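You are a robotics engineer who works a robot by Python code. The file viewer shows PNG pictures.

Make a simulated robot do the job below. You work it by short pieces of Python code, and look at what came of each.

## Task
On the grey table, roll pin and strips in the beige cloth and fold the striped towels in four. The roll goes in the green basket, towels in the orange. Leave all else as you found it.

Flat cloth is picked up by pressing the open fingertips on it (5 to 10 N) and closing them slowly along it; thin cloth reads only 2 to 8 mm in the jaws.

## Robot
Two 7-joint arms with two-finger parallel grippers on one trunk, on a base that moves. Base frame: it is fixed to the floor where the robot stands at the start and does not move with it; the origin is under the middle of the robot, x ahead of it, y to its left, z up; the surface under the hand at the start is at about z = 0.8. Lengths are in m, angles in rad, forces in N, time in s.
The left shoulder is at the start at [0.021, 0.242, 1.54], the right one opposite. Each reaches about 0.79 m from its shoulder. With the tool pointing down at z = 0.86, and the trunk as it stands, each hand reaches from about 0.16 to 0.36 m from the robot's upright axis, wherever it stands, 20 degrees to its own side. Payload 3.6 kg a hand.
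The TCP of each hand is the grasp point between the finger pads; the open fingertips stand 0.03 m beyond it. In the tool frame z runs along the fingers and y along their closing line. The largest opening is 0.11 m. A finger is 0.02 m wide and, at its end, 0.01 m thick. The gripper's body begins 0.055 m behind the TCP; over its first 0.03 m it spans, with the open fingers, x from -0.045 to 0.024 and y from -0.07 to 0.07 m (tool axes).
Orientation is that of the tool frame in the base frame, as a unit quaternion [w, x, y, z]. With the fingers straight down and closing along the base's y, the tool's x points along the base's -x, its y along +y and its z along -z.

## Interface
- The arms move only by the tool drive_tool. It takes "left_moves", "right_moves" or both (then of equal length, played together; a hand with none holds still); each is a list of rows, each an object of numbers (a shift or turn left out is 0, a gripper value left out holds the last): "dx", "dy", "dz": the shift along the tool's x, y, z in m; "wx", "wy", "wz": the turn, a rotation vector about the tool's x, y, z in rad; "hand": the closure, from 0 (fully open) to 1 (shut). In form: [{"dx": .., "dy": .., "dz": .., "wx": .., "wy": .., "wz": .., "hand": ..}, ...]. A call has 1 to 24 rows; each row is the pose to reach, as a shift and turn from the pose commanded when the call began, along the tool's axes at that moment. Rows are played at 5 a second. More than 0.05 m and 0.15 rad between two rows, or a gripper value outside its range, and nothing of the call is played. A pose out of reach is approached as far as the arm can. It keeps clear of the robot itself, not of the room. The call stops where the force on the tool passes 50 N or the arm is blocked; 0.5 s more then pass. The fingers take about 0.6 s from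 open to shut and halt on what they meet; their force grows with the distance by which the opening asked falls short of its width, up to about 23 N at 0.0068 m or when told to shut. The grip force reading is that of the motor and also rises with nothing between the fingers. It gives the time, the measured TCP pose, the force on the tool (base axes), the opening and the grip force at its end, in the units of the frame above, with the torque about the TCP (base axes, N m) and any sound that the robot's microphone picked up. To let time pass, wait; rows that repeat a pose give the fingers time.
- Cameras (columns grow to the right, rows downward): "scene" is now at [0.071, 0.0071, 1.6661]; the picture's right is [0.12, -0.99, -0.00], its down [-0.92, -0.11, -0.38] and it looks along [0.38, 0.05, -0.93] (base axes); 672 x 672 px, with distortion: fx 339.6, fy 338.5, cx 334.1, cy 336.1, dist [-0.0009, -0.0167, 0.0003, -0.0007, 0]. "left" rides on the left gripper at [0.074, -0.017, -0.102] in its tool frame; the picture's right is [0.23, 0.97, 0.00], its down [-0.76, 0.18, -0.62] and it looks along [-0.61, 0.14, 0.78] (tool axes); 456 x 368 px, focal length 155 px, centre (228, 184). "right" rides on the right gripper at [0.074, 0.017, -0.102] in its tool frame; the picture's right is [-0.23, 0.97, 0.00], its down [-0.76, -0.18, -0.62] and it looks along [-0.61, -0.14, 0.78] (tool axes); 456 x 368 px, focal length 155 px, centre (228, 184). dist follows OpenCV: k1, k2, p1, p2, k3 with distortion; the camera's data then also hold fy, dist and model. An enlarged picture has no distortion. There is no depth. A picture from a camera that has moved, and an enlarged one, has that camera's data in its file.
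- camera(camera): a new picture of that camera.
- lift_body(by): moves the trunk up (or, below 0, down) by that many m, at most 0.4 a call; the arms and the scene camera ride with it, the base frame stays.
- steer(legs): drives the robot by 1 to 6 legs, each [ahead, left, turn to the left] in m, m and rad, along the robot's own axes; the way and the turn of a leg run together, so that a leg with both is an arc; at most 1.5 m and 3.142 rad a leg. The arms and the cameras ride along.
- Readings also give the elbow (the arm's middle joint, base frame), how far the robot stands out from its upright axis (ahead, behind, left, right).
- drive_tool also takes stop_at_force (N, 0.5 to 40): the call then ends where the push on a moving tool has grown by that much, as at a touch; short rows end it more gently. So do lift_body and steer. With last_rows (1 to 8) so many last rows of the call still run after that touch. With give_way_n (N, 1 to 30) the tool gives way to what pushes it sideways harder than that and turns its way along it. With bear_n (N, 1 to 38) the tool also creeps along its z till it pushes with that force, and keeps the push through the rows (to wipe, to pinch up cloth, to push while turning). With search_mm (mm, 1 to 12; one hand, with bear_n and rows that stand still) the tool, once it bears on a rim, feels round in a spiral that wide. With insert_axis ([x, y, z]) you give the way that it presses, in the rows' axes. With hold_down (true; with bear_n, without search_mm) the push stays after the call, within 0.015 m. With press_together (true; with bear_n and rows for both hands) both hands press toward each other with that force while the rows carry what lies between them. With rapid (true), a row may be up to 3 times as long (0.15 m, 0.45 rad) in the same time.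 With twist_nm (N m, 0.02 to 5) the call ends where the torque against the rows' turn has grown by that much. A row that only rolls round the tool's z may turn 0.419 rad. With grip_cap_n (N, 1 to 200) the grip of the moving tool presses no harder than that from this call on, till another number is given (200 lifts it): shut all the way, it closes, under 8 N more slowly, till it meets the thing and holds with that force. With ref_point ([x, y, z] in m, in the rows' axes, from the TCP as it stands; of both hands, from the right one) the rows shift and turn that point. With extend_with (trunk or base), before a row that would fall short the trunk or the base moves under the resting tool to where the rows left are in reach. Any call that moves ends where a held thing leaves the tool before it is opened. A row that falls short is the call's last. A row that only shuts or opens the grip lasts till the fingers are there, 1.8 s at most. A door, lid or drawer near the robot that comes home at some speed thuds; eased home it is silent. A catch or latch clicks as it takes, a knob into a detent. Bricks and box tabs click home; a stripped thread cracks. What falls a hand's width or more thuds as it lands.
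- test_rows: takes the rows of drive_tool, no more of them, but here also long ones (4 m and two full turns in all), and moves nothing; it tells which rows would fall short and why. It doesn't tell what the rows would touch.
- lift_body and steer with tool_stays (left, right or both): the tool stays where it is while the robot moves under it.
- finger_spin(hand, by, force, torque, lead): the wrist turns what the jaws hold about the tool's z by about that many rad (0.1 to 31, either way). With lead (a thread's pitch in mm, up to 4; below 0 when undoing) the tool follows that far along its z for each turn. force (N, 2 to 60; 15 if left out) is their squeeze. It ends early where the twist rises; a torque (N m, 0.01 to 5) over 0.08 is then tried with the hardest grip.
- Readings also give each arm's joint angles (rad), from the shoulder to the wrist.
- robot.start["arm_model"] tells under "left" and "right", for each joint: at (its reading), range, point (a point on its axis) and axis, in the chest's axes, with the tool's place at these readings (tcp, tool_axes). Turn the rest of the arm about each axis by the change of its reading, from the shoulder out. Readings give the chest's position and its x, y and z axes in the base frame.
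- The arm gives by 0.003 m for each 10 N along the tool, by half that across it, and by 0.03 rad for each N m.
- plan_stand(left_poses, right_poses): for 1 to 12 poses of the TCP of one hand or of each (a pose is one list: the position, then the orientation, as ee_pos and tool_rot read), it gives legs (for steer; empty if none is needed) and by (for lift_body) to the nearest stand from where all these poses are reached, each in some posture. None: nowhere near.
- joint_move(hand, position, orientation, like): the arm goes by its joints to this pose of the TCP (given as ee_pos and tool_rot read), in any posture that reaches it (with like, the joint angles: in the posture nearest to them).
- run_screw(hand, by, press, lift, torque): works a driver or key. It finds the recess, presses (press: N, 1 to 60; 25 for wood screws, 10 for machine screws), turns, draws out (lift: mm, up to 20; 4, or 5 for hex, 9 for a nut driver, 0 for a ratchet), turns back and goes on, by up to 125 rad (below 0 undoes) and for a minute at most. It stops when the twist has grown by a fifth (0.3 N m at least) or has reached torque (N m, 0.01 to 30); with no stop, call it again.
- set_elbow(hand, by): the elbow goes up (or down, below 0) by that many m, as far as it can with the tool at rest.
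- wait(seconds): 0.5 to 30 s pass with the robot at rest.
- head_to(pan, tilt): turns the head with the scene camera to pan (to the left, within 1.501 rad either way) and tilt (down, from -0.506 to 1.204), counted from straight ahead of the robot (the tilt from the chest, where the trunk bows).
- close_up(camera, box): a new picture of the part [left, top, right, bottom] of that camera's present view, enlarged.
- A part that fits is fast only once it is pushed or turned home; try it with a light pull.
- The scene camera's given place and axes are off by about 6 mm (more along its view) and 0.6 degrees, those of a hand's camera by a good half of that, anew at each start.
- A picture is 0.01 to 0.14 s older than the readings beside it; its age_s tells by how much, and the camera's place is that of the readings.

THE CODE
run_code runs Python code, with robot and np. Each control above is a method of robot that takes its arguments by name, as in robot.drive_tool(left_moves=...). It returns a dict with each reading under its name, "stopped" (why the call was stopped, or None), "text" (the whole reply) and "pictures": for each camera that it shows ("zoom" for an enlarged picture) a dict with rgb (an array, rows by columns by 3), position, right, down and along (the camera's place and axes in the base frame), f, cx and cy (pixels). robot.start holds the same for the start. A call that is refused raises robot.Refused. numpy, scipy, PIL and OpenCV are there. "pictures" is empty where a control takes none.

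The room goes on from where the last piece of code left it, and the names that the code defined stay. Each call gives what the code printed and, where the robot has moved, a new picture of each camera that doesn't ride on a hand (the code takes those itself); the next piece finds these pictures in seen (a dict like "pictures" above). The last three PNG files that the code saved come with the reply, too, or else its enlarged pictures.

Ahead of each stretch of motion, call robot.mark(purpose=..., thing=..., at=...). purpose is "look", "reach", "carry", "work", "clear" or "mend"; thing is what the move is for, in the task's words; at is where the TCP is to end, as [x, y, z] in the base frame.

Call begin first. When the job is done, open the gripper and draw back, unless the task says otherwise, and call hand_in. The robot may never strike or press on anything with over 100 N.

Request:
begin()

```text
The code runs in /workdir/runs/start0.
clock: 0.0
left_ee_pos: [0.3918, 0.117, 1.0547]
left_tool_rot: [-0.002, 0.004, 1.0, 0.002]
left_wrist_force: [0.0, 0.0, 0.0]
left_moment: [0.0, 0.0, 0.0]
left_grip_width: 0.1099
left_finger_force: 0.0
left_joint angles: [0.225, -0.093, -0.297, 1.435, 0.675, -2.068, 0.997]
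left_elbow: [0.1169, 0.2051, 1.2441]
right_ee_pos: [0.4208, -0.2259, 1.0083]
right_tool_rot: [0.002, 0.003, 1.0, -0.002]
right_wrist_force: [0.0, 0.0, 0.0]
right_moment: [0.0, 0.0, 0.0]
right_grip_width: 0.1099
right_finger_force: 0.0
right_joint angles: [0.787, 0.548, -1.429, 1.22, 1.361, -1.292, 1.133]
right_elbow: [0.2229, -0.38, 1.3438]
trunk travel left (down, up): [-0.654, 0.11]
robot x, y, heading: [-0.0, -0.0004, 0.005]
stands out: [0.48, 0.28, 0.3, 0.45]
chest position: [0.0014, -0.0001, 1.5402]
chest axes: [[1.0, 0.0, -0.0032], [0.0, 1.0, 0.0001], [0.0032, -0.0001, 1.0]]
head pan, tilt: [0.12, 1.18]
at 0 s; pictures: scene
```

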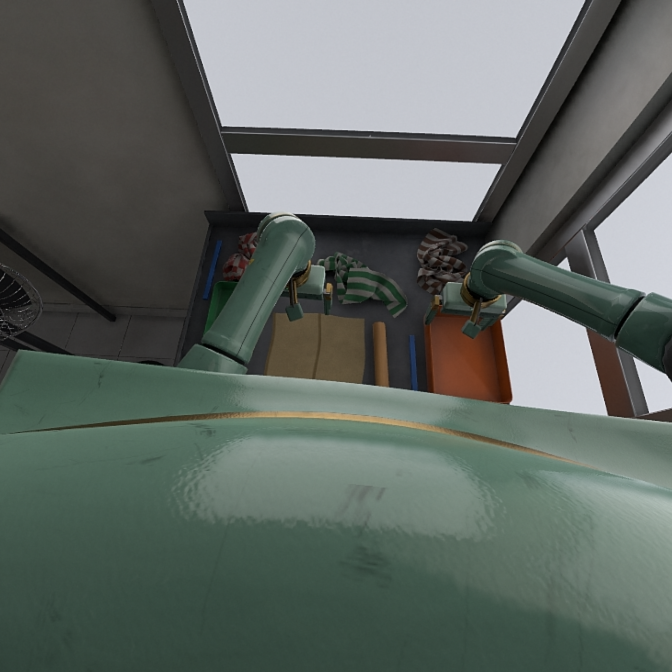

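```python
from PIL import Image
import json
print(robot.start.keys())
print(robot.start['arm_model'])
def save(p,name,scale=1):
    im=Image.fromarray(p['rgb'])
    if scale!=1: im=im.resize((int(im.width*scale),int(im.height*scale)),Image.LANCZOS)
    im.save(name)
z=robot.close_up(camera='scene',box=[170,150,530,430])
print(z['text'])
save(z['pictures']['zoom'],'a.png')
l=robot.camera(camera='left'); r=robot.camera(camera='right')
save(l['pictures']['left'],'l.png',2);save(r['pictures']['right'],'r.png',2)
print({k:v for k,v in l['pictures']['left'].items() if k!='rgb'})
print({k:v for k,v in robot.start['pictures']['scene'].items() if k!='rgb'})
```

```text
dict_keys(['stopped', 'text', 'clock', 'left_ee_pos', 'left_tool_rot', 'left_wrist_force', 'left_moment', 'left_grip_width', 'left_finger_force', 'left_joint angles', 'left_elbow', 'right_ee_pos', 'right_tool_rot', 'right_wrist_force', 'right_moment', 'right_grip_width', 'right_finger_force', 'right_joint angles', 'right_elbow', 'trunk travel left (down, up)', 'robot x, y, heading', 'stands out', 'chest position', 'chest axes', 'head pan, tilt', 'pictures', 'arm_model'])
{'left': {'at': [0.22497, -0.09215, -0.29601, 1.43484, 0.67597, -2.06856, 0.99658], 'range': [[-1.15192, 2.96706], [-0.40143, 2.56563], [-2.56563, 2.56563], [0.03491, 2.51327], [-2.86234, 2.86234], [-2.86234, 2.86234], [-3.00197, 3.00197]], 'point': [[0.0195, 0.1738, 0.0002], [0.0195, 0.2418, 0.0002], [0.0403, 0.2332, -0.0906], [0.1159, 0.2046, -0.2956], [0.206, 0.1754, -0.3148], [0.3917, 0.1166, -0.294], [0.3916, 0.1168, -0.349]], 'axis': [[0.0, -1.0, 0.0001], [0.9747, 0.0, 0.2235], [-0.2225, 0.0921, 0.9706], [-0.304, -0.9524, 0.0207], [-0.9479, 0.3003, -0.1062], [-0.731, -0.4651, 0.4994], [0.0008, -0.003, 1.0]], 'slides': [False, False, False, False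, False, False, False], 'tcp': [0.3915, 0.1172, -0.484], 'tool_axes': [[-1.0, 0.0092, 0.0008], [0.0092, 1.0, 0.003], [-0.0008, 0.003, -1.0]]}, 'right': {'at': [0.78784, 0.54768, -1.43012, 1.21946, 1.36153, -1.29137, 1.13202], 'range': [[-1.15192, 2.96706], [-0.40143, 2.56563], [-2.56563, 2.56563], [0.03491, 2.51327], [-2.86234, 2.86234], [-2.86234, 2.86234], [-3.00197, 3.00197]], 'point': [[0.0195, -0.1736, 0.0003], [0.0195, -0.2416, 0.0003], [0.0761, -0.2903, -0.0561], [0.2219, -0.3794, -0.1952], [0.2932, -0.3456, -0.251], [0.4194, -0.2252, -0.3402], [0.4197, -0.2254, -0.3952]], 'axis': [[0.0, -1.0, 0.0001], [-0.7052, -0.0001, -0.709], [0.6053, -0.5208, -0.602], [0.6464, -0.1197, 0.7535], [0.6444, 0.6144, -0.4553], [0.7846, -0.3748, -0.4939], [0.0063, -0.0038, -1.0]], 'slides': [False, False, False, False, False, False, False], 'tcp': [0.4205, -0.226, -0.5302], 'tool_axes': [[-1.0, 0.0065, -0.0063], [0.0065, 1.0, -0.0037], [0.0063, -0.0038, -1.0]]}}
1.85 times; it has an f, cx and cy of its own
{'position': array([0.3185, 0.1008, 1.1564]), 'right': array([-0.2177,  0.976 ,  0.0043]), 'down': array([0.767 , 0.1683, 0.6193]), 'along': array([ 0.6036,  0.1382, -0.7852]), 'f': 155.0, 'cx': 228.0, 'cy': 184.0, 'age_s': 0.044}
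{'position': array([0.071 , 0.0071, 1.6661]), 'right': array([ 1.205e-01, -9.927e-01, -1.000e-04]), 'down': array([-0.9182, -0.1114, -0.3801]), 'along': array([ 0.3773,  0.0459, -0.925 ]), 'f': 339.6, 'cx': 334.1, 'cy': 336.1, 'fy': 338.5, 'dist': array([-0.0009, -0.0167,  0.0003, -0.0007,  0.    ]), 'model': 'radial', 'age_s': 0.03}
at 0 s; pictures: a.png, l.png, r.png
```

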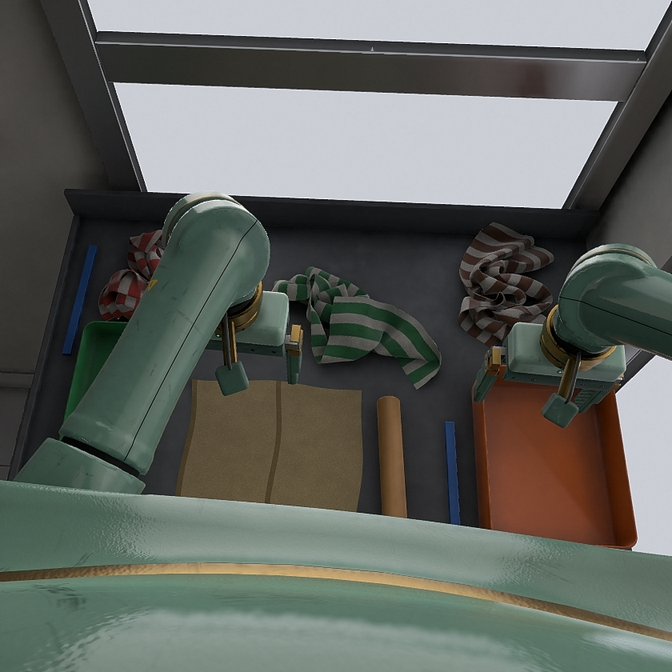

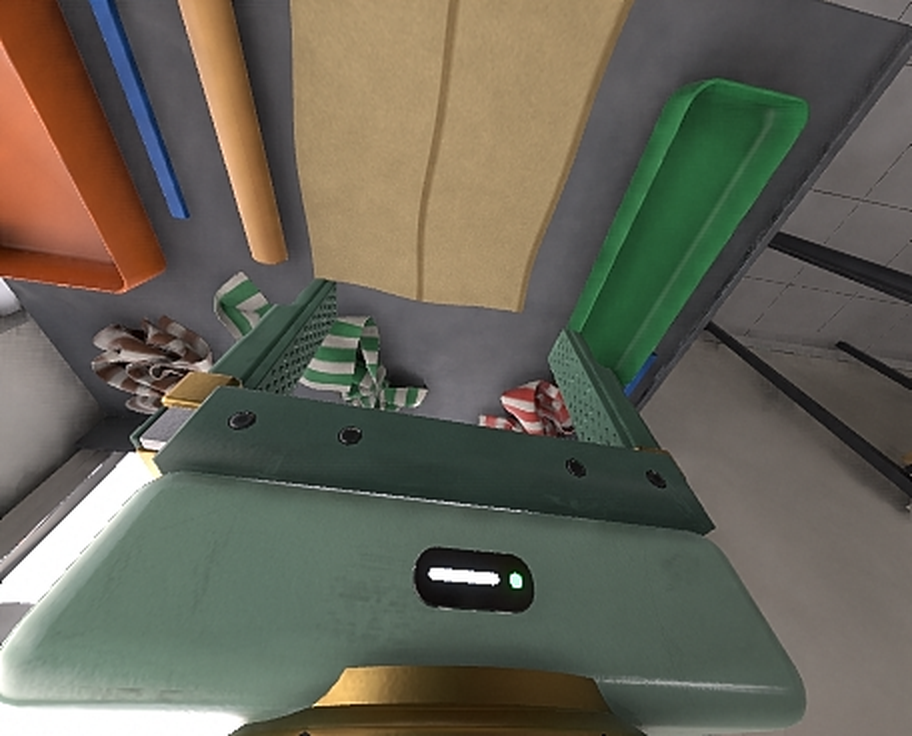

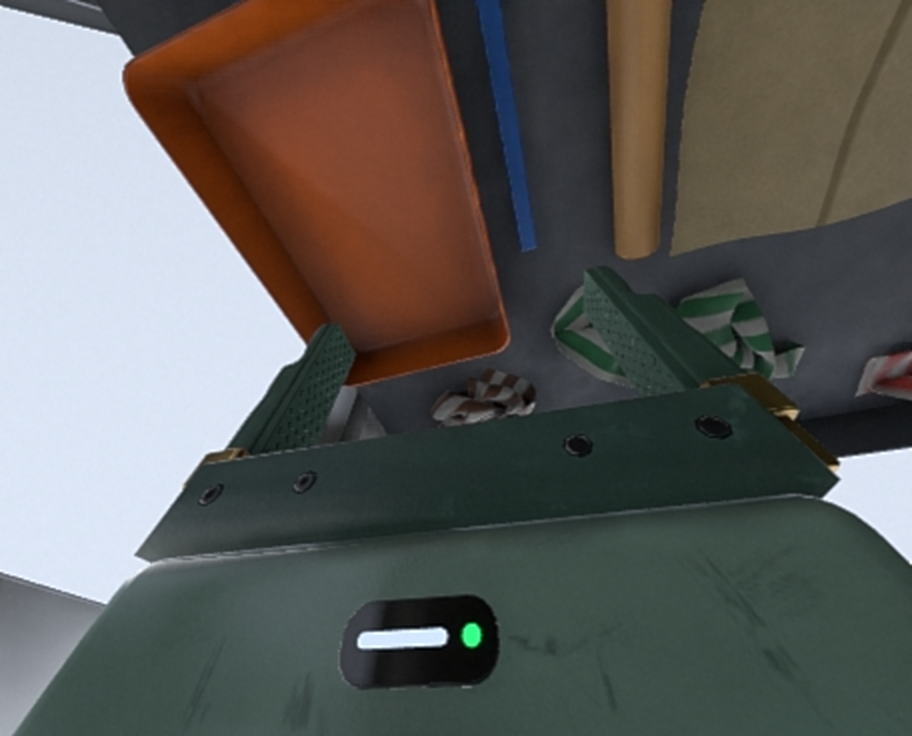

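```python
z=robot.close_up(camera='scene',box=[185,205,305,325]);save(z['pictures']['zoom'],'a.png')
z=robot.close_up(camera='scene',box=[300,225,420,345]);save(z['pictures']['zoom'],'b.png')
z=robot.close_up(camera='scene',box=[390,205,510,325]);save(z['pictures']['zoom'],'c.png')
print({k:v for k,v in z['pictures']['zoom'].items() if k!='rgb'})
```

```text
{'position': array([0.071 , 0.0071, 1.6661]), 'right': array([ 1.205e-01, -9.927e-01, -1.000e-04]), 'down': array([-0.9182, -0.1114, -0.3801]), 'along': array([ 0.3773,  0.0459, -0.925 ]), 'f': 1885.5, 'cx': -310.0, 'cy': 733.8, 'age_s': 0.03}
at 0 s; pictures: a.png, b.png, c.png
```

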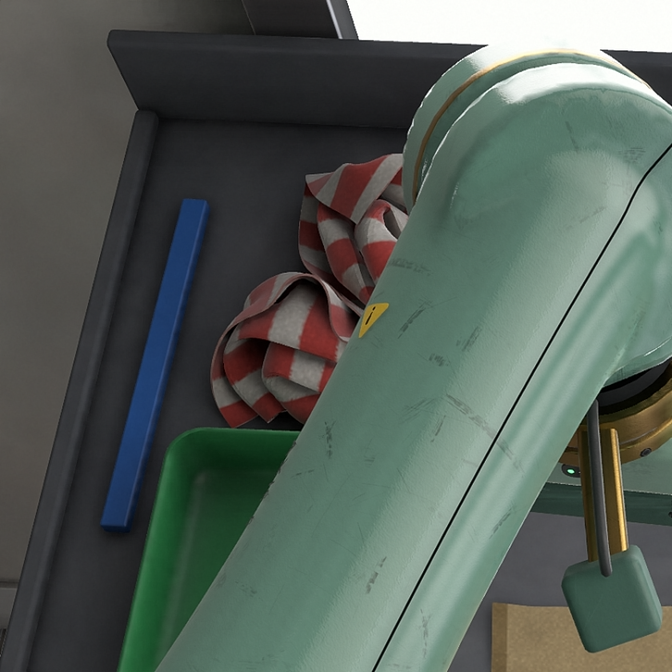

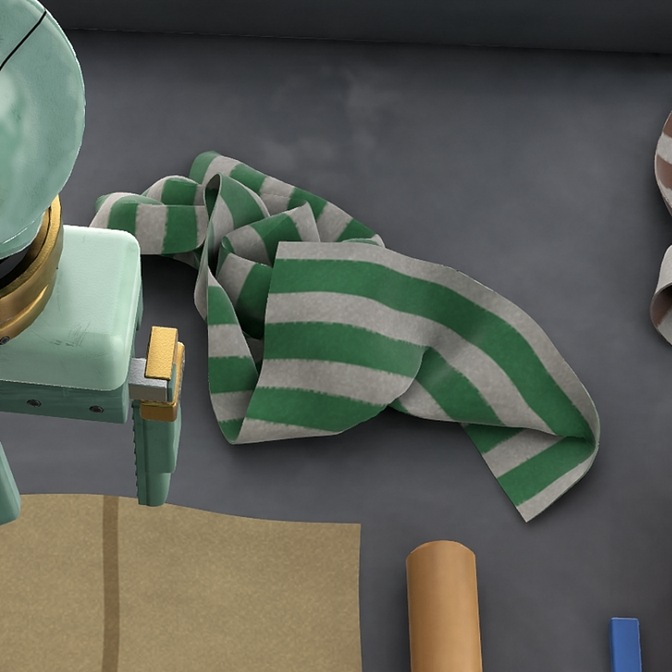

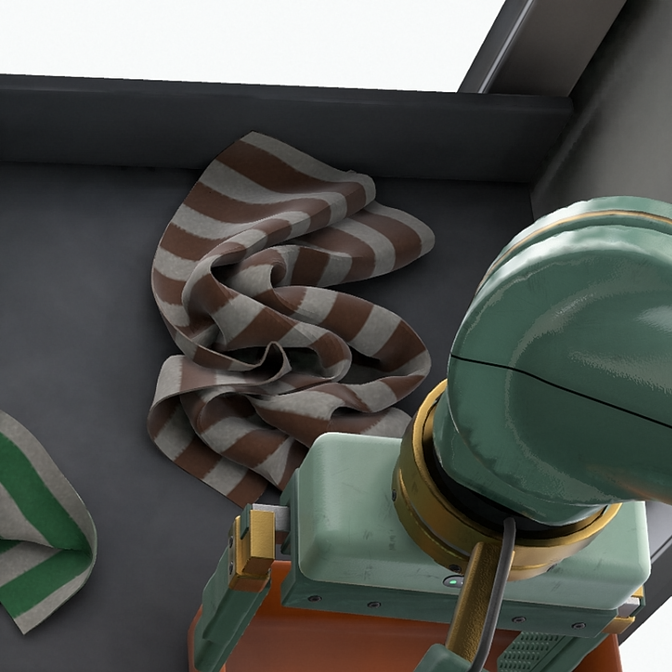

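```python
import cv2
from scipy.spatial.transform import Rotation as Rot
def proj(p,P):
    P=np.asarray(P,float); d=P-p['position']
    x=d@p['right'];y=d@p['down'];zz=d@p['along']
    zz=np.where(zz<1e-3,1e-3,zz)
    x=x/zz;y=y/zz
    if 'dist' in p and p['dist'] is not None:
        k1,k2,p1,p2,k3=p['dist']; r2=x*x+y*y
        rad=1+k1*r2+k2*r2**2+k3*r2**3
        x,y=x*rad+2*p1*x*y+p2*(r2+2*x*x), y*rad+p1*(r2+2*y*y)+2*p2*x*y
    return np.stack([p['f']*x+p['cx'],p.get('fy',p['f'])*y+p['cy']],-1)
def ray(p,u,v):
    if 'dist' in p and p['dist'] is not None:
        K=np.array([[p['f'],0,p['cx']],[0,p.get('fy',p['f']),p['cy']],[0,0,1.]])
        x,y=cv2.undistortPoints(np.array([[[u,v]]],float),K,np.array(p['dist'],float))[0,0]
    else: x=(u-p['cx'])/p['f'];y=(v-p['cy'])/p['f']
    d=p['along']+x*p['right']+y*p['down']; return d/np.linalg.norm(d)
def onz(p,u,v,z=0.8):
    d=ray(p,u,v); t=(z-p['position'][2])/d[2]; return p['position']+t*d
def tri(obs):
    A=np.zeros((3,3));b=np.zeros(3)
    for p,u,v in obs:
        d=ray(p,u,v);M=np.eye(3)-np.outer(d,d);A+=M;b+=M@p['position']
    X=np.linalg.solve(A,b)
    return X,[float(np.linalg.norm(np.cross(X-p['position'],ray(p,u,v)))) for p,u,v in obs]
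def topdown(p,xr=(0.1,0.9),yr=(-0.65,0.65),z=0.8,s=800,name=None,grid=0.1,gain=1.0):
    H=int((xr[1]-xr[0])*s);W=int((yr[1]-yr[0])*s)
    xs=xr[1]-(np.arange(H)+.5)/s; ys=yr[1]-(np.arange(W)+.5)/s
    P=np.stack([np.repeat(xs[:,None],W,1),np.repeat(ys[None],H,0),np.full((H,W),z)],-1)
    uv=proj(p,P).astype(np.float32)
    im=cv2.remap(p['rgb'],uv[...,0],uv[...,1],cv2.INTER_CUBIC)
    if gain!=1: im=np.clip(255*(im/255.)**(1/gain),0,255).astype(np.uint8)
    im=np.ascontiguousarray(im)
    if grid:
        ov=im.copy()
        for x in np.arange(np.ceil(xr[0]/grid)*grid,xr[1],grid):
            r=int((xr[1]-x)*s);cv2.line(ov,(0,r),(W,r),(255,255,0),1)
        for y in np.arange(np.ceil(yr[0]/grid)*grid,yr[1],grid):
            c=int((yr[1]-y)*s);cv2.line(ov,(c,0),(c,H),(255,255,0),1)
        im=cv2.addWeighted(ov,0.3,im,0.7,0)
        for x in np.arange(np.ceil(xr[0]/grid)*grid,xr[1],grid):
            r=int((xr[1]-x)*s);cv2.putText(im,'%.2f'%x,(2,r-2),0,0.4,(255,255,0),1)
        for y in np.arange(np.ceil(yr[0]/grid)*grid,yr[1],grid):
            c=int((yr[1]-y)*s);cv2.putText(im,'%.2f'%y,(c+2,12),0,0.4,(255,255,0),1)
    if name: Image.fromarray(im).save(name)
    return im
z0=robot.close_up(camera='scene',box=[170,150,530,430])['pictures']['zoom']
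L0=l['pictures']['left'];R0=r['pictures']['right']
topdown(z0,name='a.png',gain=1.3);topdown(L0,name='b.png');topdown(R0,name='c.png',gain=1.3)
# triangulate beige far corners, strip end
print(tri([(z0,362,391),(L0,315/2,278/2),(R0,670/2,254/2)]))
print(tri([(z0,450,421),(L0,181/2,218/2),(R0,529/2,250/2)]))
print(tri([(z0,192,379),(L0,523/2,311/2)]))
```

```text
(array([ 0.49231723, -0.02919299,  0.80099196]), [0.005523887260377825, 0.002317932799156706, 0.0032067382149139883])
(array([ 0.45696731, -0.16343542,  0.80028888]), [0.0035069873033640956, 0.000717459838984905, 0.002832345936455864])
(array([0.504891  , 0.24577375, 0.74529888]), [0.003454232277589937, 0.0034542322775897873])
at 0 s; pictures: a.png, b.png, c.png
```

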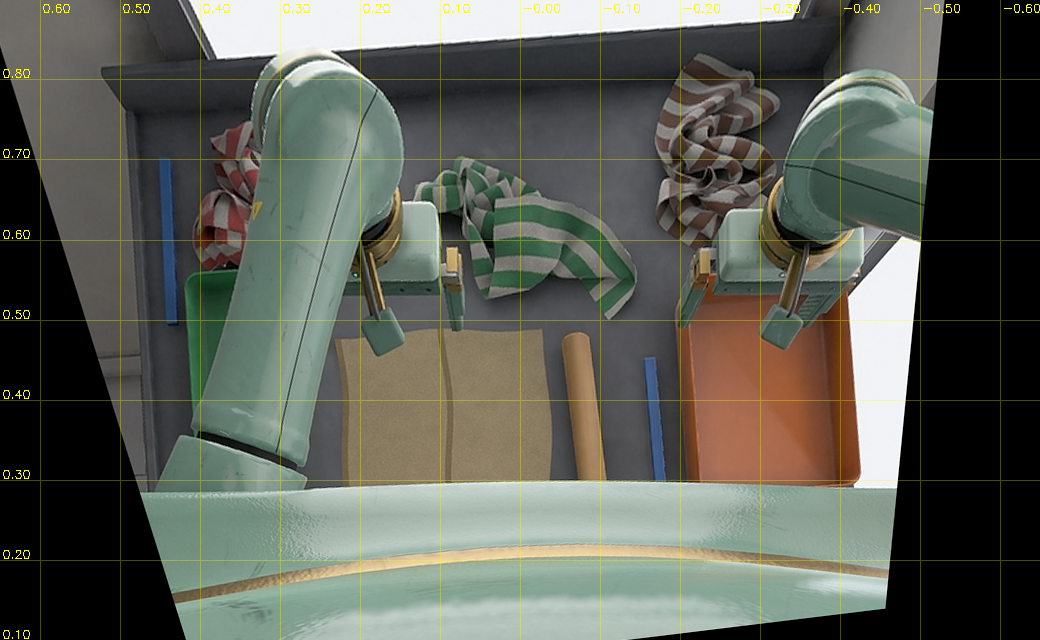

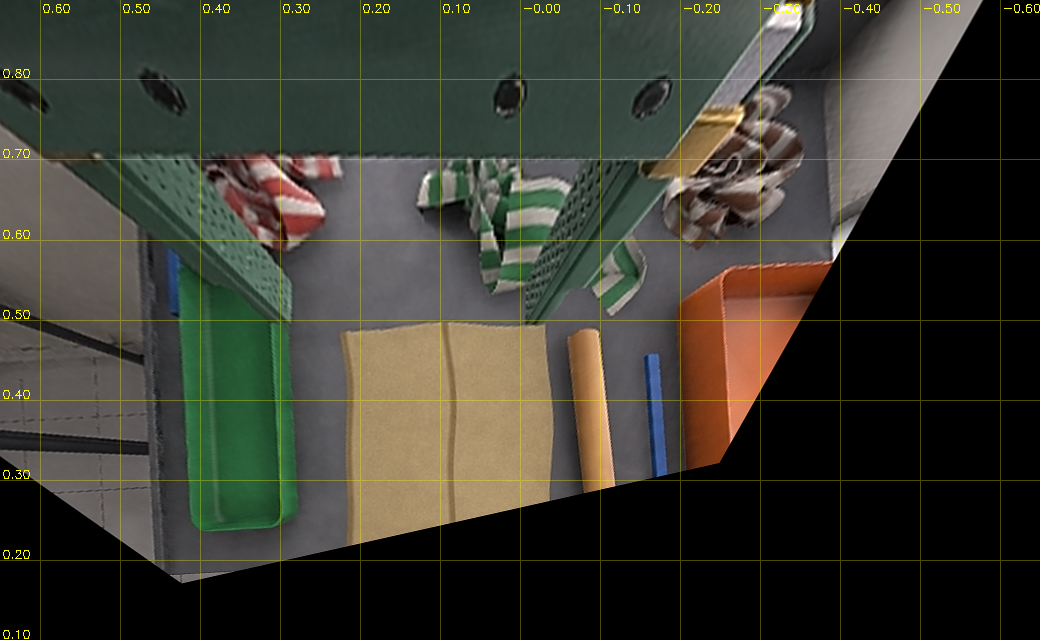

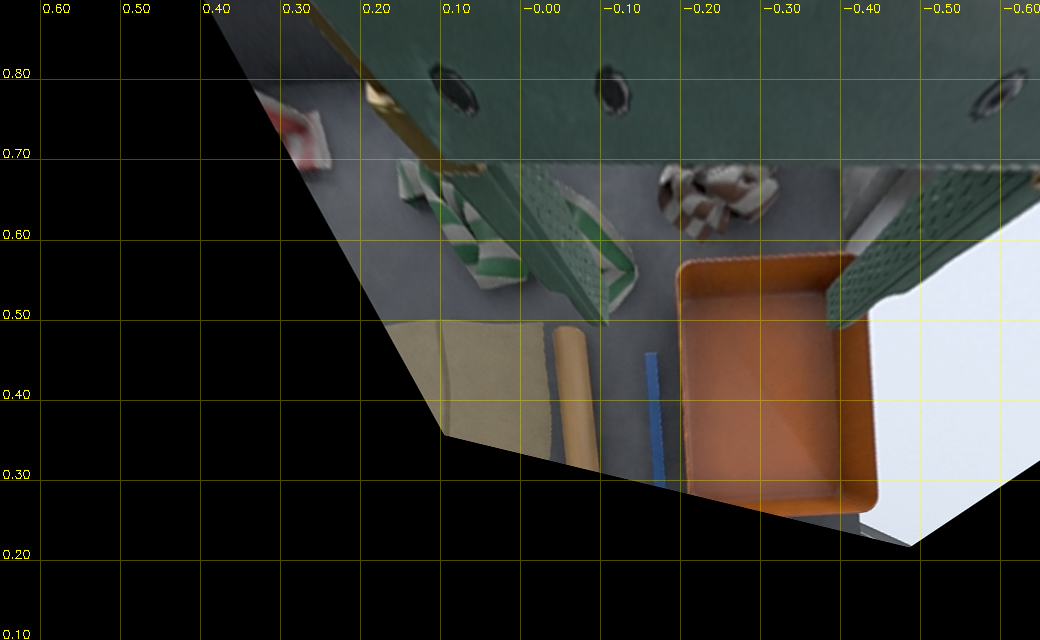

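```python
qd=[0,0,1,0]
for nm,lp,rp in [('cloth',[[0.36,0.1,0.83]+qd],[[0.36,-0.16,0.83]+qd]),
                 ('stripL',[[0.6,0.44,0.83]+qd],None),
                 ('red',[[0.7,0.3,0.83]+qd],None),
                 ('brown',None,[[0.75,-0.22,0.85]+qd]),
                 ('mid',[[0.6,0.1,0.83]+qd,[0.25,0.1,0.83]+qd],[[0.6,-0.1,0.83]+qd,[0.25,-0.1,0.83]+qd]),
                 ('mid2',[[0.6,0.1,0.83]+qd,[0.25,0.1,0.83]+qd,[0.45,0.15,1.2]+qd],[[0.6,-0.1,0.83]+qd,[0.25,-0.1,0.83]+qd])]:
    kw={}
    if lp: kw['left_poses']=lp
    if rp: kw['right_poses']=rp
    try:
        o=robot.plan_stand(**kw); print(nm,o['text'],{k:v for k,v in o.items() if k not in('text','pictures')})
    except Exception as e: print(nm,e)
print([m for m in dir(robot) if not m.startswith('_')])
o=robot.test_rows(left_moves=[dict(dx=-0.2,dy=0.3,dz=0.22)]);print(o)
```

```text
cloth legs: []
by: -0.2 {'stopped': None, 'legs': [], 'by': -0.2}
stripL legs: []
by: -0.6 {'stopped': None, 'legs': [], 'by': -0.6}
red legs: [[0.075, 0.0, 0.0], [0.0, 0.0, -0.524]]
by: -0.4 {'stopped': None, 'legs': [[0.075, 0.0, 0.0], [0.0, 0.0, -0.524]], 'by': -0.4}
brown legs: [[0.075, 0.0, 0.0], [0.0, 0.0, 0.524]]
by: -0.4 {'stopped': None, 'legs': [[0.075, 0.0, 0.0], [0.0, 0.0, 0.524]], 'by': -0.4}
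mid legs: None
by: None {'stopped': None, 'legs': None, 'by': None}
mid2 legs: None
by: None {'stopped': None, 'legs': None, 'by': None}
['Refused', 'start']
{'stopped': None, 'text': 'left hand would fall short: row 1 (row 1: the arm is stretched; short by 0.238 m and 0.0 rad; the last pose is in reach with the trunk moved by -0.4 m; with extend_with the robot looks for a place from which the rows are in reach)', 'left hand would fall short': 'row 1 (row 1: the arm is stretched; short by 0.238 m and 0.0 rad; the last pose is in reach with the trunk moved by -0.4 m; with extend_with the robot looks for a place from which the rows are in reach)', 'pictures': {}}
at 0 s; pictures: scene
```

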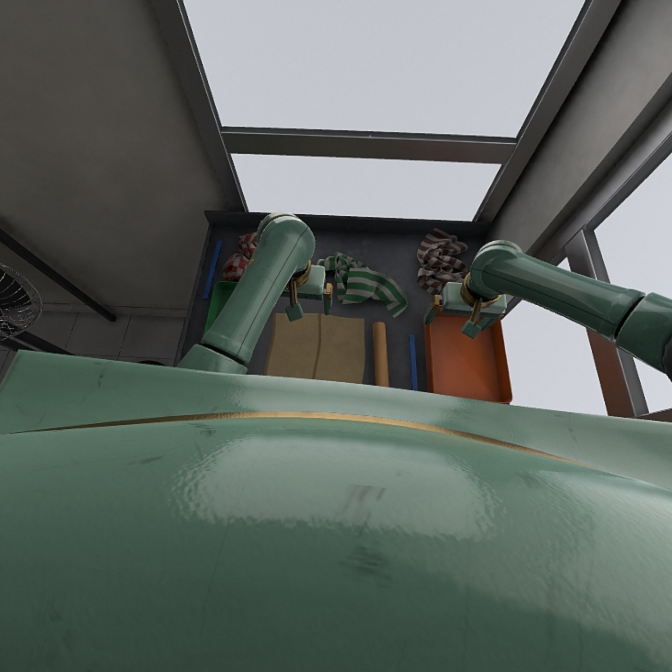

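```python
from scipy.optimize import least_squares
AM=robot.start['arm_model']
def rodr(a,t):
    K=np.array([[0,-a[2],a[1]],[a[2],0,-a[0]],[-a[1],a[0],0]]);return np.eye(3)+np.sin(t)*K+(1-np.cos(t))*K@K
MM={h:dict(at=np.array(AM[h]['at']),ax=[np.array(a)/np.linalg.norm(a) for a in AM[h]['axis']],pt=np.array(AM[h]['point']),tcp=np.array(AM[h]['tcp']),R=Rot.from_matrix(np.array(AM[h]['tool_axes']).T).as_matrix(),lo=np.array(AM[h]['range'])[:,0],hi=np.array(AM[h]['range'])[:,1]) for h in AM}
def fk(h,q,full=False):
    m=MM[h];R=np.eye(3);t=np.zeros(3);pts=[];axs=[]
    for i in range(7):
        pts.append(R@m['pt'][i]+t);axs.append(R@m['ax'][i])
        Ri=rodr(m['ax'][i],q[i]-m['at'][i]); t=t+R@(m['pt'][i]-Ri@m['pt'][i]); R=R@Ri
    p=R@m['tcp']+t;Rt=R@m['R']
    return (p,Rt,np.array(pts),np.array(axs)) if full else (p,Rt)
def ik(h,p,Rt,q0,chest,it=80):
    cp,cR=chest; pc=cR.T@(np.array(p)-cp);Rc=cR.T@Rt
    q=np.array(q0,float);m=MM[h]
    for k in range(it):
        pp,RR,pts,axs=fk(h,q,True)
        e=np.r_[pc-pp,0.3*Rot.from_matrix(Rc@RR.T).as_rotvec()]
        if np.linalg.norm(e)<3e-4: break
        J=np.r_[np.cross(axs,pp-pts).T,0.3*axs.T]
        dq=J.T@np.linalg.solve(J@J.T+1e-4*np.eye(6),e)
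        bad=((q+dq<m['lo']+.02)|(q+dq>m['hi']-.02))
        if bad.any():
            J=J*(~bad);dq=J.T@np.linalg.solve(J@J.T+1e-4*np.eye(6),e)
        dq*=min(1,0.3/(np.abs(dq).max()+1e-9))
        q=np.clip(q+dq,m['lo']+.02,m['hi']-.02)
    return q,np.linalg.norm(e)
def Rq(q): return Rot.from_quat([q[1],q[2],q[3],q[0]]).as_matrix()
def qR(R): q=Rot.from_matrix(R).as_quat(); return [float(q[3]),float(q[0]),float(q[1]),float(q[2])]
RD=Rq([0,0,1,0])
def ori(yaw=0,pitch=0,roll=0):
    # degrees. yaw about base z; pitch>0: fingers point forward(+x); roll>0: fingers point to +y. tilts in base axes after yaw
    return Rot.from_rotvec(np.radians([roll,-pitch,0])).as_matrix()@Rot.from_euler('z',yaw,degrees=True).as_matrix()@RD
for h in MM:
    p,Rt,pts,axs=fk(h,MM[h]['at'],True); print(np.linalg.norm(pts[3]-pts[1]),np.linalg.norm(pts[5]-pts[3]),np.linalg.norm(p-pts[5]),np.degrees(np.arccos([axs[4]@axs[5],axs[5]@axs[6]])))
for dz in [-0.25,-0.35,-0.45]:
  for pit in [0,30]:
    ch=(np.array([0,0,1.54+dz]),np.eye(3))
    print('dz',dz,'pitch',pit)
    for x in np.arange(0.75,0.19,-0.05):
        s=''
        for y in np.arange(0.5,-0.31,-0.05):
            q,e=ik('left',[x,y,0.83],ori(0,pit),MM['left']['at'],ch,40); s+='#' if e<1e-3 else '.'
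        print('%.2f'%x,s)
```

```text
0.3133280070469283 0.2895033678560579 0.19000105262866307 [59.98703136 59.9875454 ]
0.31332866131268616 0.2894976511130963 0.1900048683586818 [59.9880753  59.98337094]
dz -0.25 pitch 0
0.75 .................
0.70 .................
0.65 .................
0.60 .................
0.55 ....####.........
0.50 .##########......
0.45 ############.....
0.40 #############....
0.35 ##############...
0.30 ##############...
0.25 ##############...
0.20 ##############...
dz -0.25 pitch 30
0.75 .................
0.70 .................
0.65 .................
0.60 ..########.......
0.55 ############.....
0.50 #############....
0.45 #############....
0.40 ##############...
0.35 ##############...
0.30 ##############...
0.25 ##############...
0.20 ##############...
dz -0.35 pitch 0
0.75 .................
0.70 .................
0.65 .................
0.60 .................
0.55 .#########.......
0.50 ############.....
0.45 #############....
0.40 ##############...
0.35 ######..######...
0.30 ####.......###...
0.25 ###........###...
0.20 #........#####...
dz -0.35 pitch 30
0.75 .................
0.70 .................
0.65 ..########.......
0.60 ############.....
0.55 #############....
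0.50 #############....
0.45 ##############...
0.40 ##############...
0.35 #####..#######...
0.30 ###......#####...
0.25 ##........####...
0.20 #.........####...
dz -0.45 pitch 0
0.75 .................
0.70 .................
0.65 .................
0.60 ...######........
0.55 ###########......
0.50 ######..#####....
0.45 ####....#####....
0.40 ###......#####...
0.35 ###.......####...
0.30 ##......##.###...
0.25 #........##.##...
0.20 ..........####...
dz -0.45 pitch 30
0.75 .................
0.70 ...#####.........
0.65 ###########......
0.60 ############.....
0.55 #############....
0.50 ##############...
0.45 ##############...
0.40 ####...#######...
0.35 ##.......#####...
0.30 #.........####...
0.25 #..........##....
0.20 ...........##....
at 0 s; pictures: none, as the robot has not moved
```

```python
robot.mark(purpose='reach',thing='pin',at=[0.42,-0.226,1.008])
o=robot.lift_body(by=-0.3,tool_stays='both')
print(o['text'])
```

```text
clock: 1.0
left_ee_pos: [0.3914, 0.117, 1.0549]
left_tool_rot: [-0.002, 0.004, 1.0, 0.002]
left_wrist_force: [0.1, 0.0, -0.1]
left_moment: [0.01, 0.01, -0.01]
left_grip_width: 0.1099
left_finger_force: 0.1
left_joint angles: [0.22, -0.108, -0.278, 1.477, 0.691, -2.131, 1.014]
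left_elbow: [0.115, 0.2, 1.2329]
left hand out of reach, approached as far as the arm can: row 1
right_ee_pos: [0.4206, -0.2259, 1.0088]
right_tool_rot: [0.002, 0.003, 1.0, -0.002]
right_wrist_force: [-0.1, 0.0, -0.1]
right_moment: [0.01, -0.02, -0.01]
right_grip_width: 0.1099
right_finger_force: 0.1
right_joint angles: [0.803, 0.572, -1.429, 1.272, 1.375, -1.325, 1.164]
right_elbow: [0.2229, -0.3859, 1.338]
trunk travel left (down, up): [-0.642, 0.121]
robot x, y, heading: [-0.0, -0.0004, 0.005]
stands out: [0.48, 0.28, 0.3, 0.46]
chest position: [0.0016, 0.0, 1.5288]
chest axes: [[1.0, 0.0, -0.0038], [0.0, 1.0, -0.0001], [0.0038, 0.0001, 1.0]]
head pan, tilt: [0.12, 1.18]
at 1 s; pictures: scene
```

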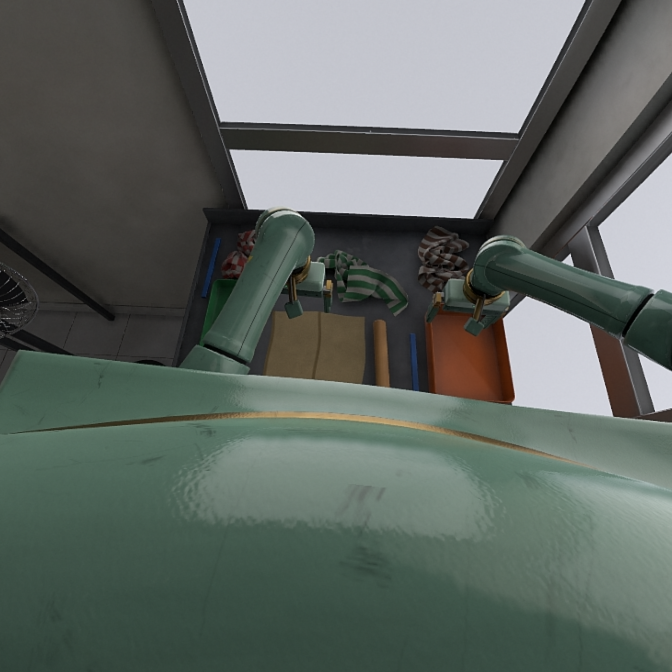

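```python
from scipy.spatial.transform import Slerp
S=dict(o)
def upd(o):
    for k,v in o.items():
        if k not in('pictures',): S[k]=v
def pose(h): return np.array(S[h+'_ee_pos'],float),Rq(S[h+'_tool_rot'])
def chest(): return np.array(S['chest position']),np.array(S['chest axes']).T
HAND={'left':0.0,'right':0.0}
def w2h(w): return float(np.clip(1-w/0.11,0,1))
def brief(o):
    s='t=%.1f stop=%s'%(o['clock'],o['stopped'])
    for h in('left','right'):
        s+='\n %s p=%s F=%s w=%.4f gf=%.1f q=%s el=%s'%(h[0],np.round(o[h+'_ee_pos'],4).tolist(),o[h+'_wrist_force'],o[h+'_grip_width'],o[h+'_finger_force'],np.round(o[h+'_joint angles'],2).tolist(),np.round(o[h+'_elbow'],2).tolist())
    known=('clock','left_','right_','trunk travel','robot x','stands out','chest','head pan')
    for ln in o['text'].split('\n'):
        if not ln.startswith(known): s+='\n !! '+ln
    print(s)
def path(h,wps,v=0.04,w=0.13,n=None,ease=True,rnd=0.03,start=None):
    """wps: list of (pos,R or None,hand or None). returns list of (p,R,hand) samples along a corner-rounded path"""
    p0,R0=pose(h) if start is None else start[:2]
    P=[p0];Rs=[R0];H=[HAND[h] if start is None or len(start)<3 else start[2]]
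    for wp in wps:
        wp=list(wp)+[None]*(3-len(wp))
        P.append(P[-1] if wp[0] is None else np.array(wp[0],float));Rs.append(Rs[-1] if wp[1] is None else wp[1]);H.append(H[-1] if wp[2] is None else wp[2])
    P=np.array(P)
    cost=[max(np.linalg.norm(P[i+1]-P[i])/v,np.linalg.norm(Rot.from_matrix(Rs[i].T@Rs[i+1]).as_rotvec())/w,abs(H[i+1]-H[i])/0.35,1e-3) for i in range(len(P)-1)]
    T=np.r_[0,np.cumsum(cost)]
    sl=Slerp(T,Rot.from_matrix(np.array(Rs)))
    if n is None: n=max(1,int(np.ceil(T[-1]*(1.15 if ease else 1)-1e-6)))
    u=np.arange(1,n+1)/n
    if ease and n>=4:
        uu=np.linspace(0,1,400);vel=np.minimum(1,np.minimum(0.4+uu/0.2,0.3+(1-uu)/0.25));c=np.cumsum(vel);c=(c-c[0])/(c[-1]-c[0]);u=np.interp(u,uu,c)
    out=[]
    f=lambda t:np.array([np.interp(t,T,P[:,k]) for k in range(3)])
    for t in u*T[-1]:
        t=min(t,T[-1]);d=min(rnd/v,t,T[-1]-t)
        p=np.mean([f(t+a*d) for a in np.linspace(-1,1,9)],0)
        out.append((p,sl(t).as_matrix(),float(np.interp(t,T,H))))
    return out
def rows(base,samples):
    p0,R0=base;out=[]
    for p,R,hd in samples:
        d=R0.T@(np.array(p)-p0);wv=Rot.from_matrix(R0.T@R).as_rotvec()
        r=dict(dx=float(d[0]),dy=float(d[1]),dz=float(d[2]),wx=float(wv[0]),wy=float(wv[1]),wz=float(wv[2]))
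        if hd is not None: r['hand']=float(np.clip(hd,0,1))
        out.append(r)
    return out
CMD={'left':None,'right':None}
def base(h):
    p,R=pose(h)
    if CMD[h] is not None and np.linalg.norm(CMD[h][0]-p)<0.012: return CMD[h]
    return p,R
def test(L=None,R=None):
    kw={}
    for h,sm in(('left',L),('right',R)):
        if sm:
            if len(sm)>24: sm=[sm[int(i)] for i in np.round(np.linspace(0,len(sm)-1,24))]
            kw[h+'_moves']=rows(base(h),sm)
    t=robot.test_rows(**kw)['text'];print('TEST:',t);return t
def play(L=None,R=None,quiet=False,**opt):
    n=max(len(L or []),len(R or []))
    sm={h:(list(s)+[s[-1]]*(n-len(s))) for h,s in(('left',L),('right',R)) if s}
    k=int(np.ceil(n/24));m=int(np.ceil(n/k))
    for i in range(0,n,m):
        kw={h+'_moves':rows(base(h),s[i:i+m]) for h,s in sm.items()}
        o=robot.drive_tool(**kw,**opt);upd(o)
        bad=o['stopped'] or 'out of reach' in o['text']
        for h,s in sm.items():
            e=s[i:i+m][-1]
            CMD[h]=None if (bad or 'bear_n' in opt or 'give_way_n' in opt) else (np.array(e[0],float),e[1])
            if e[2] is not None: HAND[h]=e[2]
        if bad: break
    if not quiet or bad: brief(o)
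    return o
def go(L=None,R=None,dry=False,v=0.04,w=0.125,rnd=0.03,ease=True,**opt):
    a=path('left',L,v,w,rnd=rnd,ease=ease) if L else None;b=path('right',R,v,w,rnd=rnd,ease=ease) if R else None
    if a and b:
        n=max(len(a),len(b));a=path('left',L,v,w,n,rnd=rnd,ease=ease);b=path('right',R,v,w,n,rnd=rnd,ease=ease)
    if dry: print(len(a or b),'rows');return test(a,b)
    return play(a,b,**opt)
def cam(c): return robot.camera(camera=c)['pictures'][c]
def zoom(c,box): return robot.close_up(camera=c,box=[float(b) for b in box])['pictures']['zoom']
def zoomat(c,P,half):
    p=cam(c);u,v=proj(p,P);H,W=p['rgb'].shape[:2];hh=half*H/W
    u=np.clip(u,half,W-half);v=np.clip(v,hh,H-hh)
    return zoom(c,[u-half,v-hh,u+half,v+hh])
go(L=[([0.42,0.36,1.12],ori(0,15))],dry=True)
```

```text
8 rows
TEST: every row is in reach
at 1 s; pictures: scene
```

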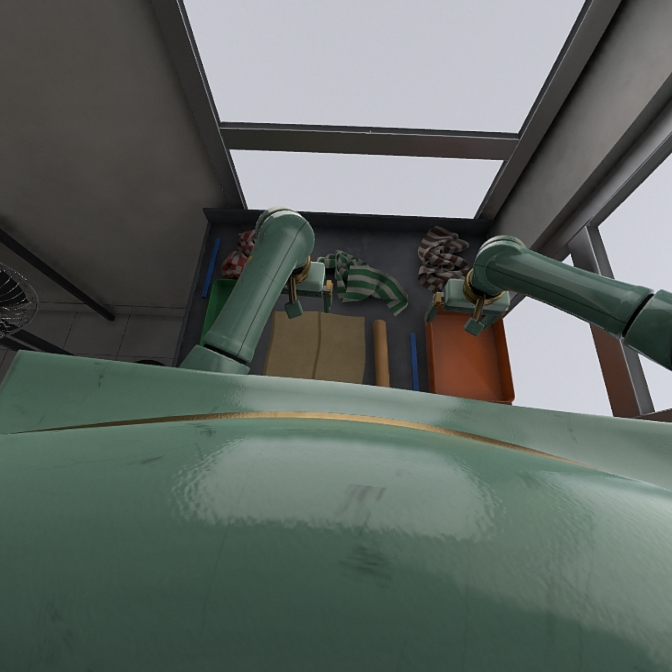

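```python
s1=cam('scene')
z=zoom('scene',[440,120,672,440]);save(z,'a.png',1.3)
l1=cam('left');r1=cam('right')
zl=zoom('left',[0,100,150,300]);save(zl,'b.png',1.3)
zr=zoom('right',[0,100,230,368]);save(zr,'c.png',1.3)
print(z['rgb'].shape,zl['rgb'].shape,zr['rgb'].shape)
```

```text
(672, 672, 3) (368, 456, 3) (368, 456, 3)
at 1 s; pictures: a.png, b.png, c.png
```

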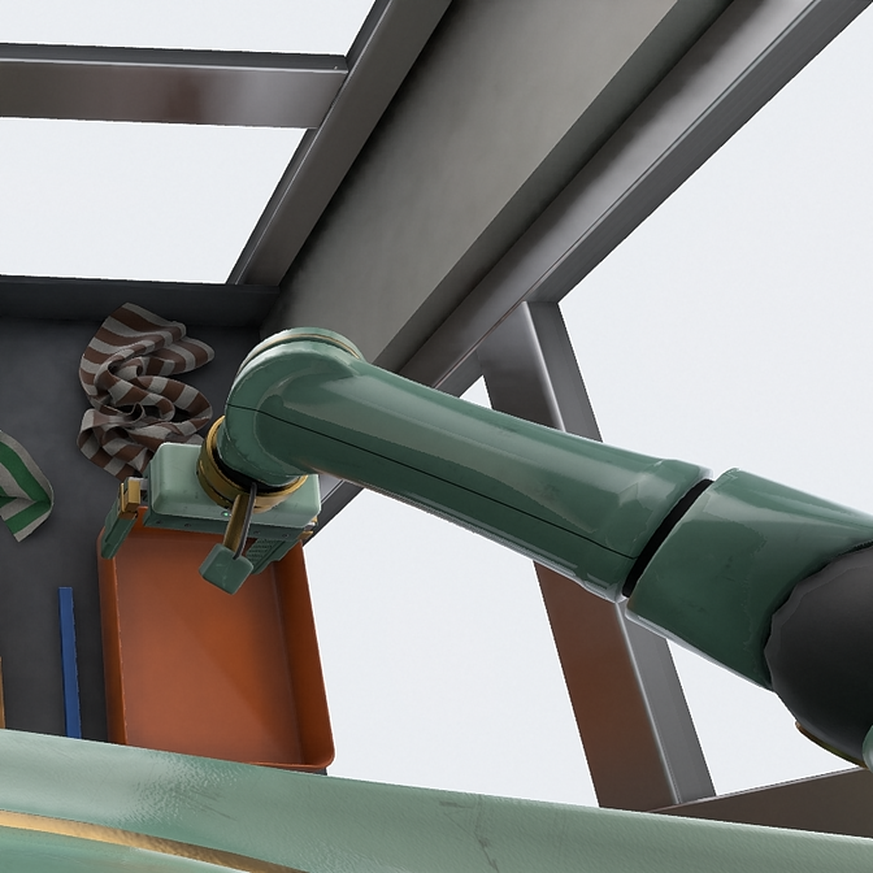

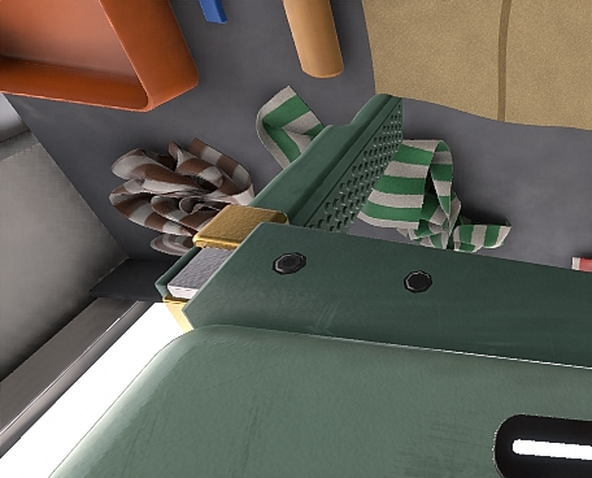

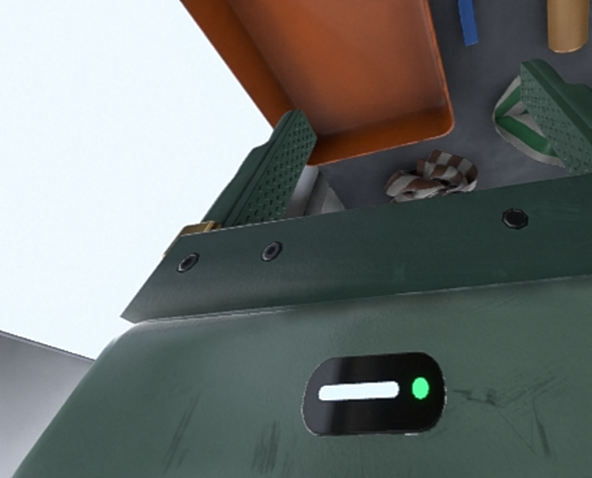

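```python
k=1.3
def az(p,u,v): d=ray(p,u/k,v/k); return p['position'][:2],d[:2]/np.linalg.norm(d[:2])
def x2(a,b):
    t=np.linalg.solve(np.c_[a[1],-b[1]],b[0]-a[0]);return a[0]+t[0]*a[1]
print('far win edge',az(z,873,8),az(z,560,300),az(z,310,537))
print('wall end',az(z,675,0),az(z,375,365))
print('corner',az(z,450,0),az(z,280,283))
print('L',az(zl,0,158),az(zl,30,130),az(zl,20,120))
print(x2(az(z,675,0),az(zl,0,158)), x2(az(z,450,0),az(zl,0,375)))
print('R',az(zr,285,215),az(zr,308,167),az(zr,318,175),az(zr,303,213))
print(x2(az(z,560,300),az(zr,295,192)))
# mullion lower edge: plane from right camera, rays from scene
n=np.cross(ray(zr,0,332/k),ray(zr,95/k,360/k))
for u,v in[(484,375),(535,565),(600,805)]:
    d=ray(z,u/k,v/k);t=n@(zr['position']-z['position'])/(n@d);print(z['position']+t*d)
print(onz(z,260/k,330/k),onz(z,328/k,772/k))
```

```text
far win edge (array([0.0712, 0.0073]), array([ 0.74183364, -0.67058397])) (array([0.0712, 0.0073]), array([ 0.74274286, -0.66957676])) (array([0.0712, 0.0073]), array([ 0.74142097, -0.6710402 ]))
wall end (array([0.0712, 0.0073]), array([ 0.81244701, -0.58303503])) (array([0.0712, 0.0073]), array([ 0.80654094, -0.59117823]))
corner (array([0.0712, 0.0073]), array([ 0.89315557, -0.44974784])) (array([0.0712, 0.0073]), array([ 0.89103785, -0.45392902]))
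L (array([0.3181, 0.1008]), array([ 0.53547626, -0.84455028])) (array([0.3181, 0.1008]), array([ 0.51900631, -0.85477041])) (array([0.3181, 0.1008]), array([ 0.5023694, -0.8646531]))
[ 0.63300586 -0.39586783] [ 0.8073158  -0.36337057]
R (array([ 0.3466, -0.2082]), array([ 0.73997687, -0.67263231])) (array([ 0.3466, -0.2082]), array([ 0.74648991, -0.66539674])) (array([ 0.3466, -0.2082]), array([ 0.78225218, -0.62296189])) (array([ 0.3466, -0.2082]), array([ 0.77975715, -0.62608209]))
[ 5.16859196 -4.58795816]
[ 0.56369867 -0.43930159  1.05878877]
[ 0.39624743 -0.45179686  1.05938045]
[ 0.2233934  -0.46515373  1.05989678]
[ 0.81127577 -0.37988043  0.8       ] [ 0.29062073 -0.41885844  0.8       ]
at 1 s; pictures: none, as the robot has not moved
```

```python
robot.mark(purpose='reach',thing='pin',at=[0.43,-0.10,1.01])
o=robot.steer(legs=[[-0.005,0.09,0.07]]);upd(o);brief(o);print(o['robot x, y, heading'],o['stands out'])
CMD={'left':None,'right':None}
robot.mark(purpose='reach',thing='strip',at=[0.40,0.42,1.08])
go(L=[([0.40,0.42,1.08],ori(4,20))],dry=True)
```

```text
t=3.5 stop=None
 l p=[0.3744, 0.2343, 1.0546] F=[0.0, -0.1, -0.5] w=0.1099 gf=0.1 q=[0.24, -0.04, -0.36, 1.48, 0.78, -2.13, 1.1] el=[0.1, 0.32, 1.23]
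 r p=[0.4262, -0.106, 1.0089] F=[-0.1, -0.2, -0.1] w=0.1099 gf=0.1 q=[0.8, 0.57, -1.43, 1.27, 1.38, -1.32, 1.16] el=[0.24, -0.28, 1.34]
[-0.0089, 0.0928, 0.073] [0.48, 0.29, 0.3, 0.45]
6 rows
TEST: every row is in reach
at 3 s; pictures: scene
```

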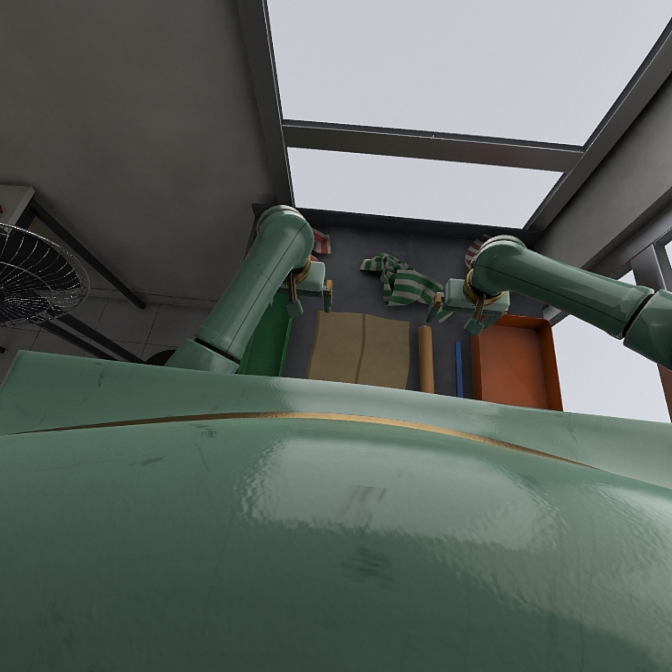

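```python
s2=cam('scene')
a=Image.fromarray(s1['rgb'][170:400,0:230]).resize((690,690),Image.LANCZOS);b=Image.fromarray(s2['rgb'][170:400,0:230]).resize((690,690),Image.LANCZOS)
im=Image.new('RGB',(1380,690));im.paste(a,(0,0));im.paste(b,(690,0));im=im.point(lambda v:int(255*(v/255)**0.65));im.save('a.png')
save(cam('left'),'b.png',2)
```

```text
at 3 s; pictures: a.png, b.png
```

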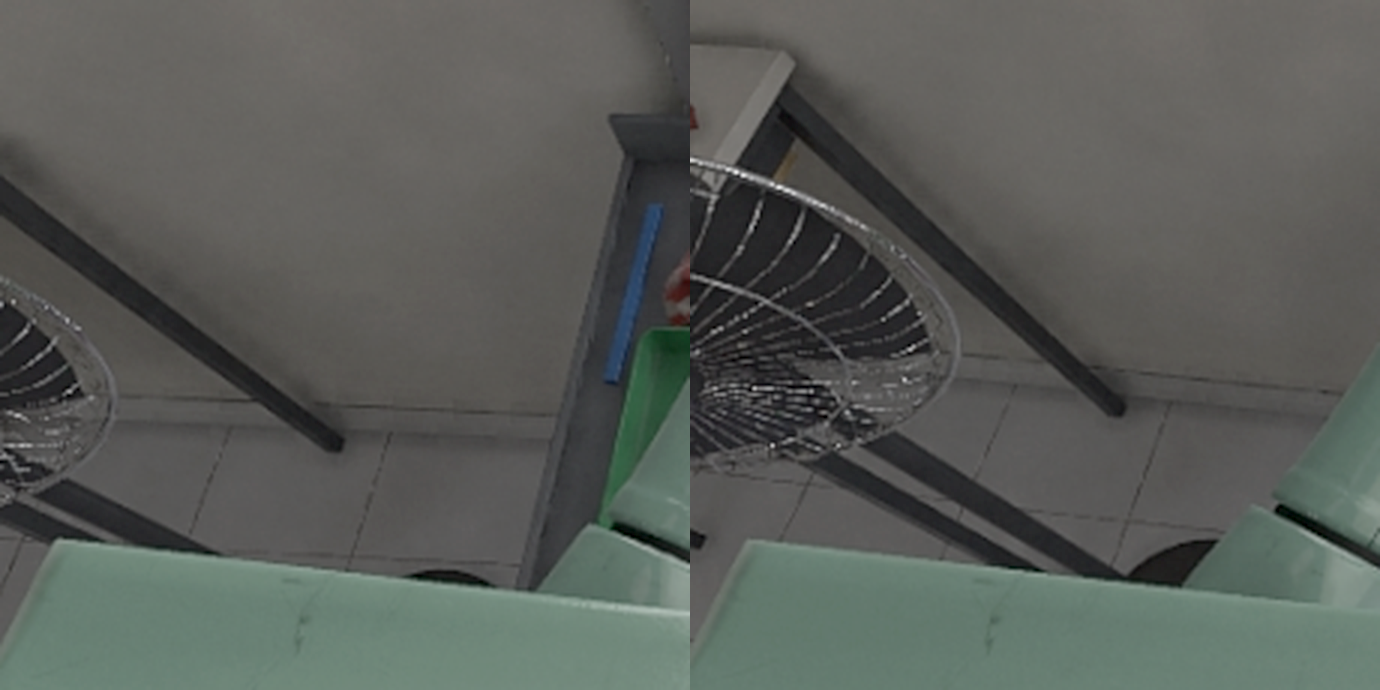

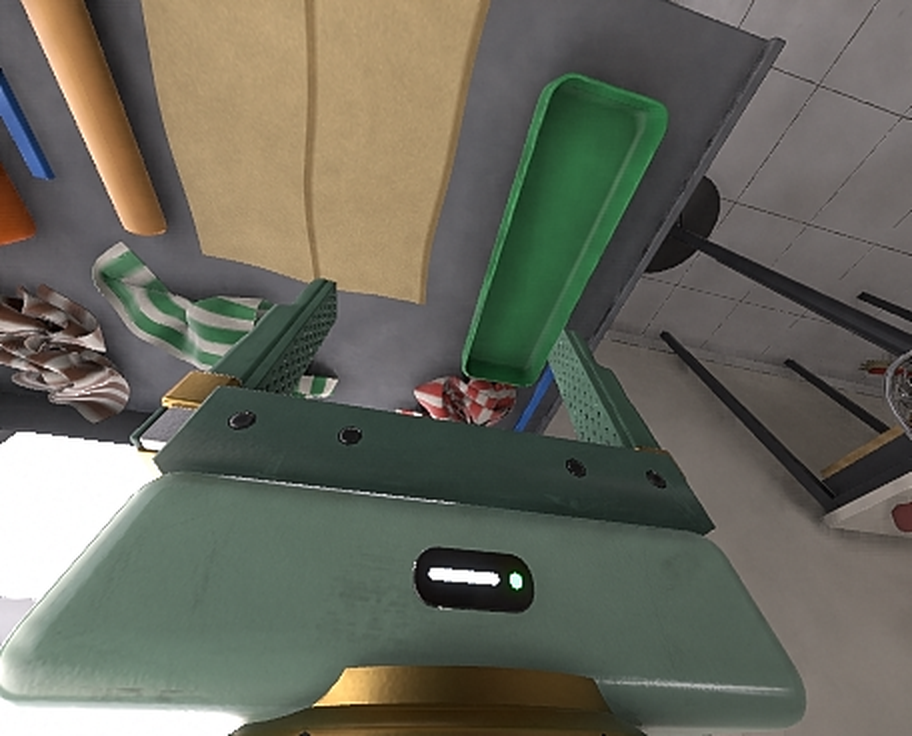

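```python
l2=cam('left')
print('guard edge',tri([(s1,117/3,170+400/3),(s2,(960-690)/3,170+345/3)]))
print('foot',onz(l2,680/2,233/2,0.03))
print('leg',tri([(s1,340/3,170+445/3),(s2,(1120-690)/3,170+410/3)]))
print(tri([(s2,(960-690)/3,170+345/3),(l2,886/2,395/2)]))
topdown(l2,name='a.png');topdown(cam('right'),name='b.png',gain=1.3)
```

```text
guard edge (array([0.38770764, 0.80918838, 0.89027622]), [0.005009164714941215, 0.005009164714941257])
foot [0.36585845 1.04267384 0.03      ]
leg (array([ 0.71554161,  1.30330335, -0.02489871]), [5.194913436131805e-05, 5.194913436138011e-05])
(array([0.410613  , 0.84690427, 0.85417267]), [0.001802103370268373, 0.0018021033702684244])
at 3 s; pictures: a.png, b.png
```

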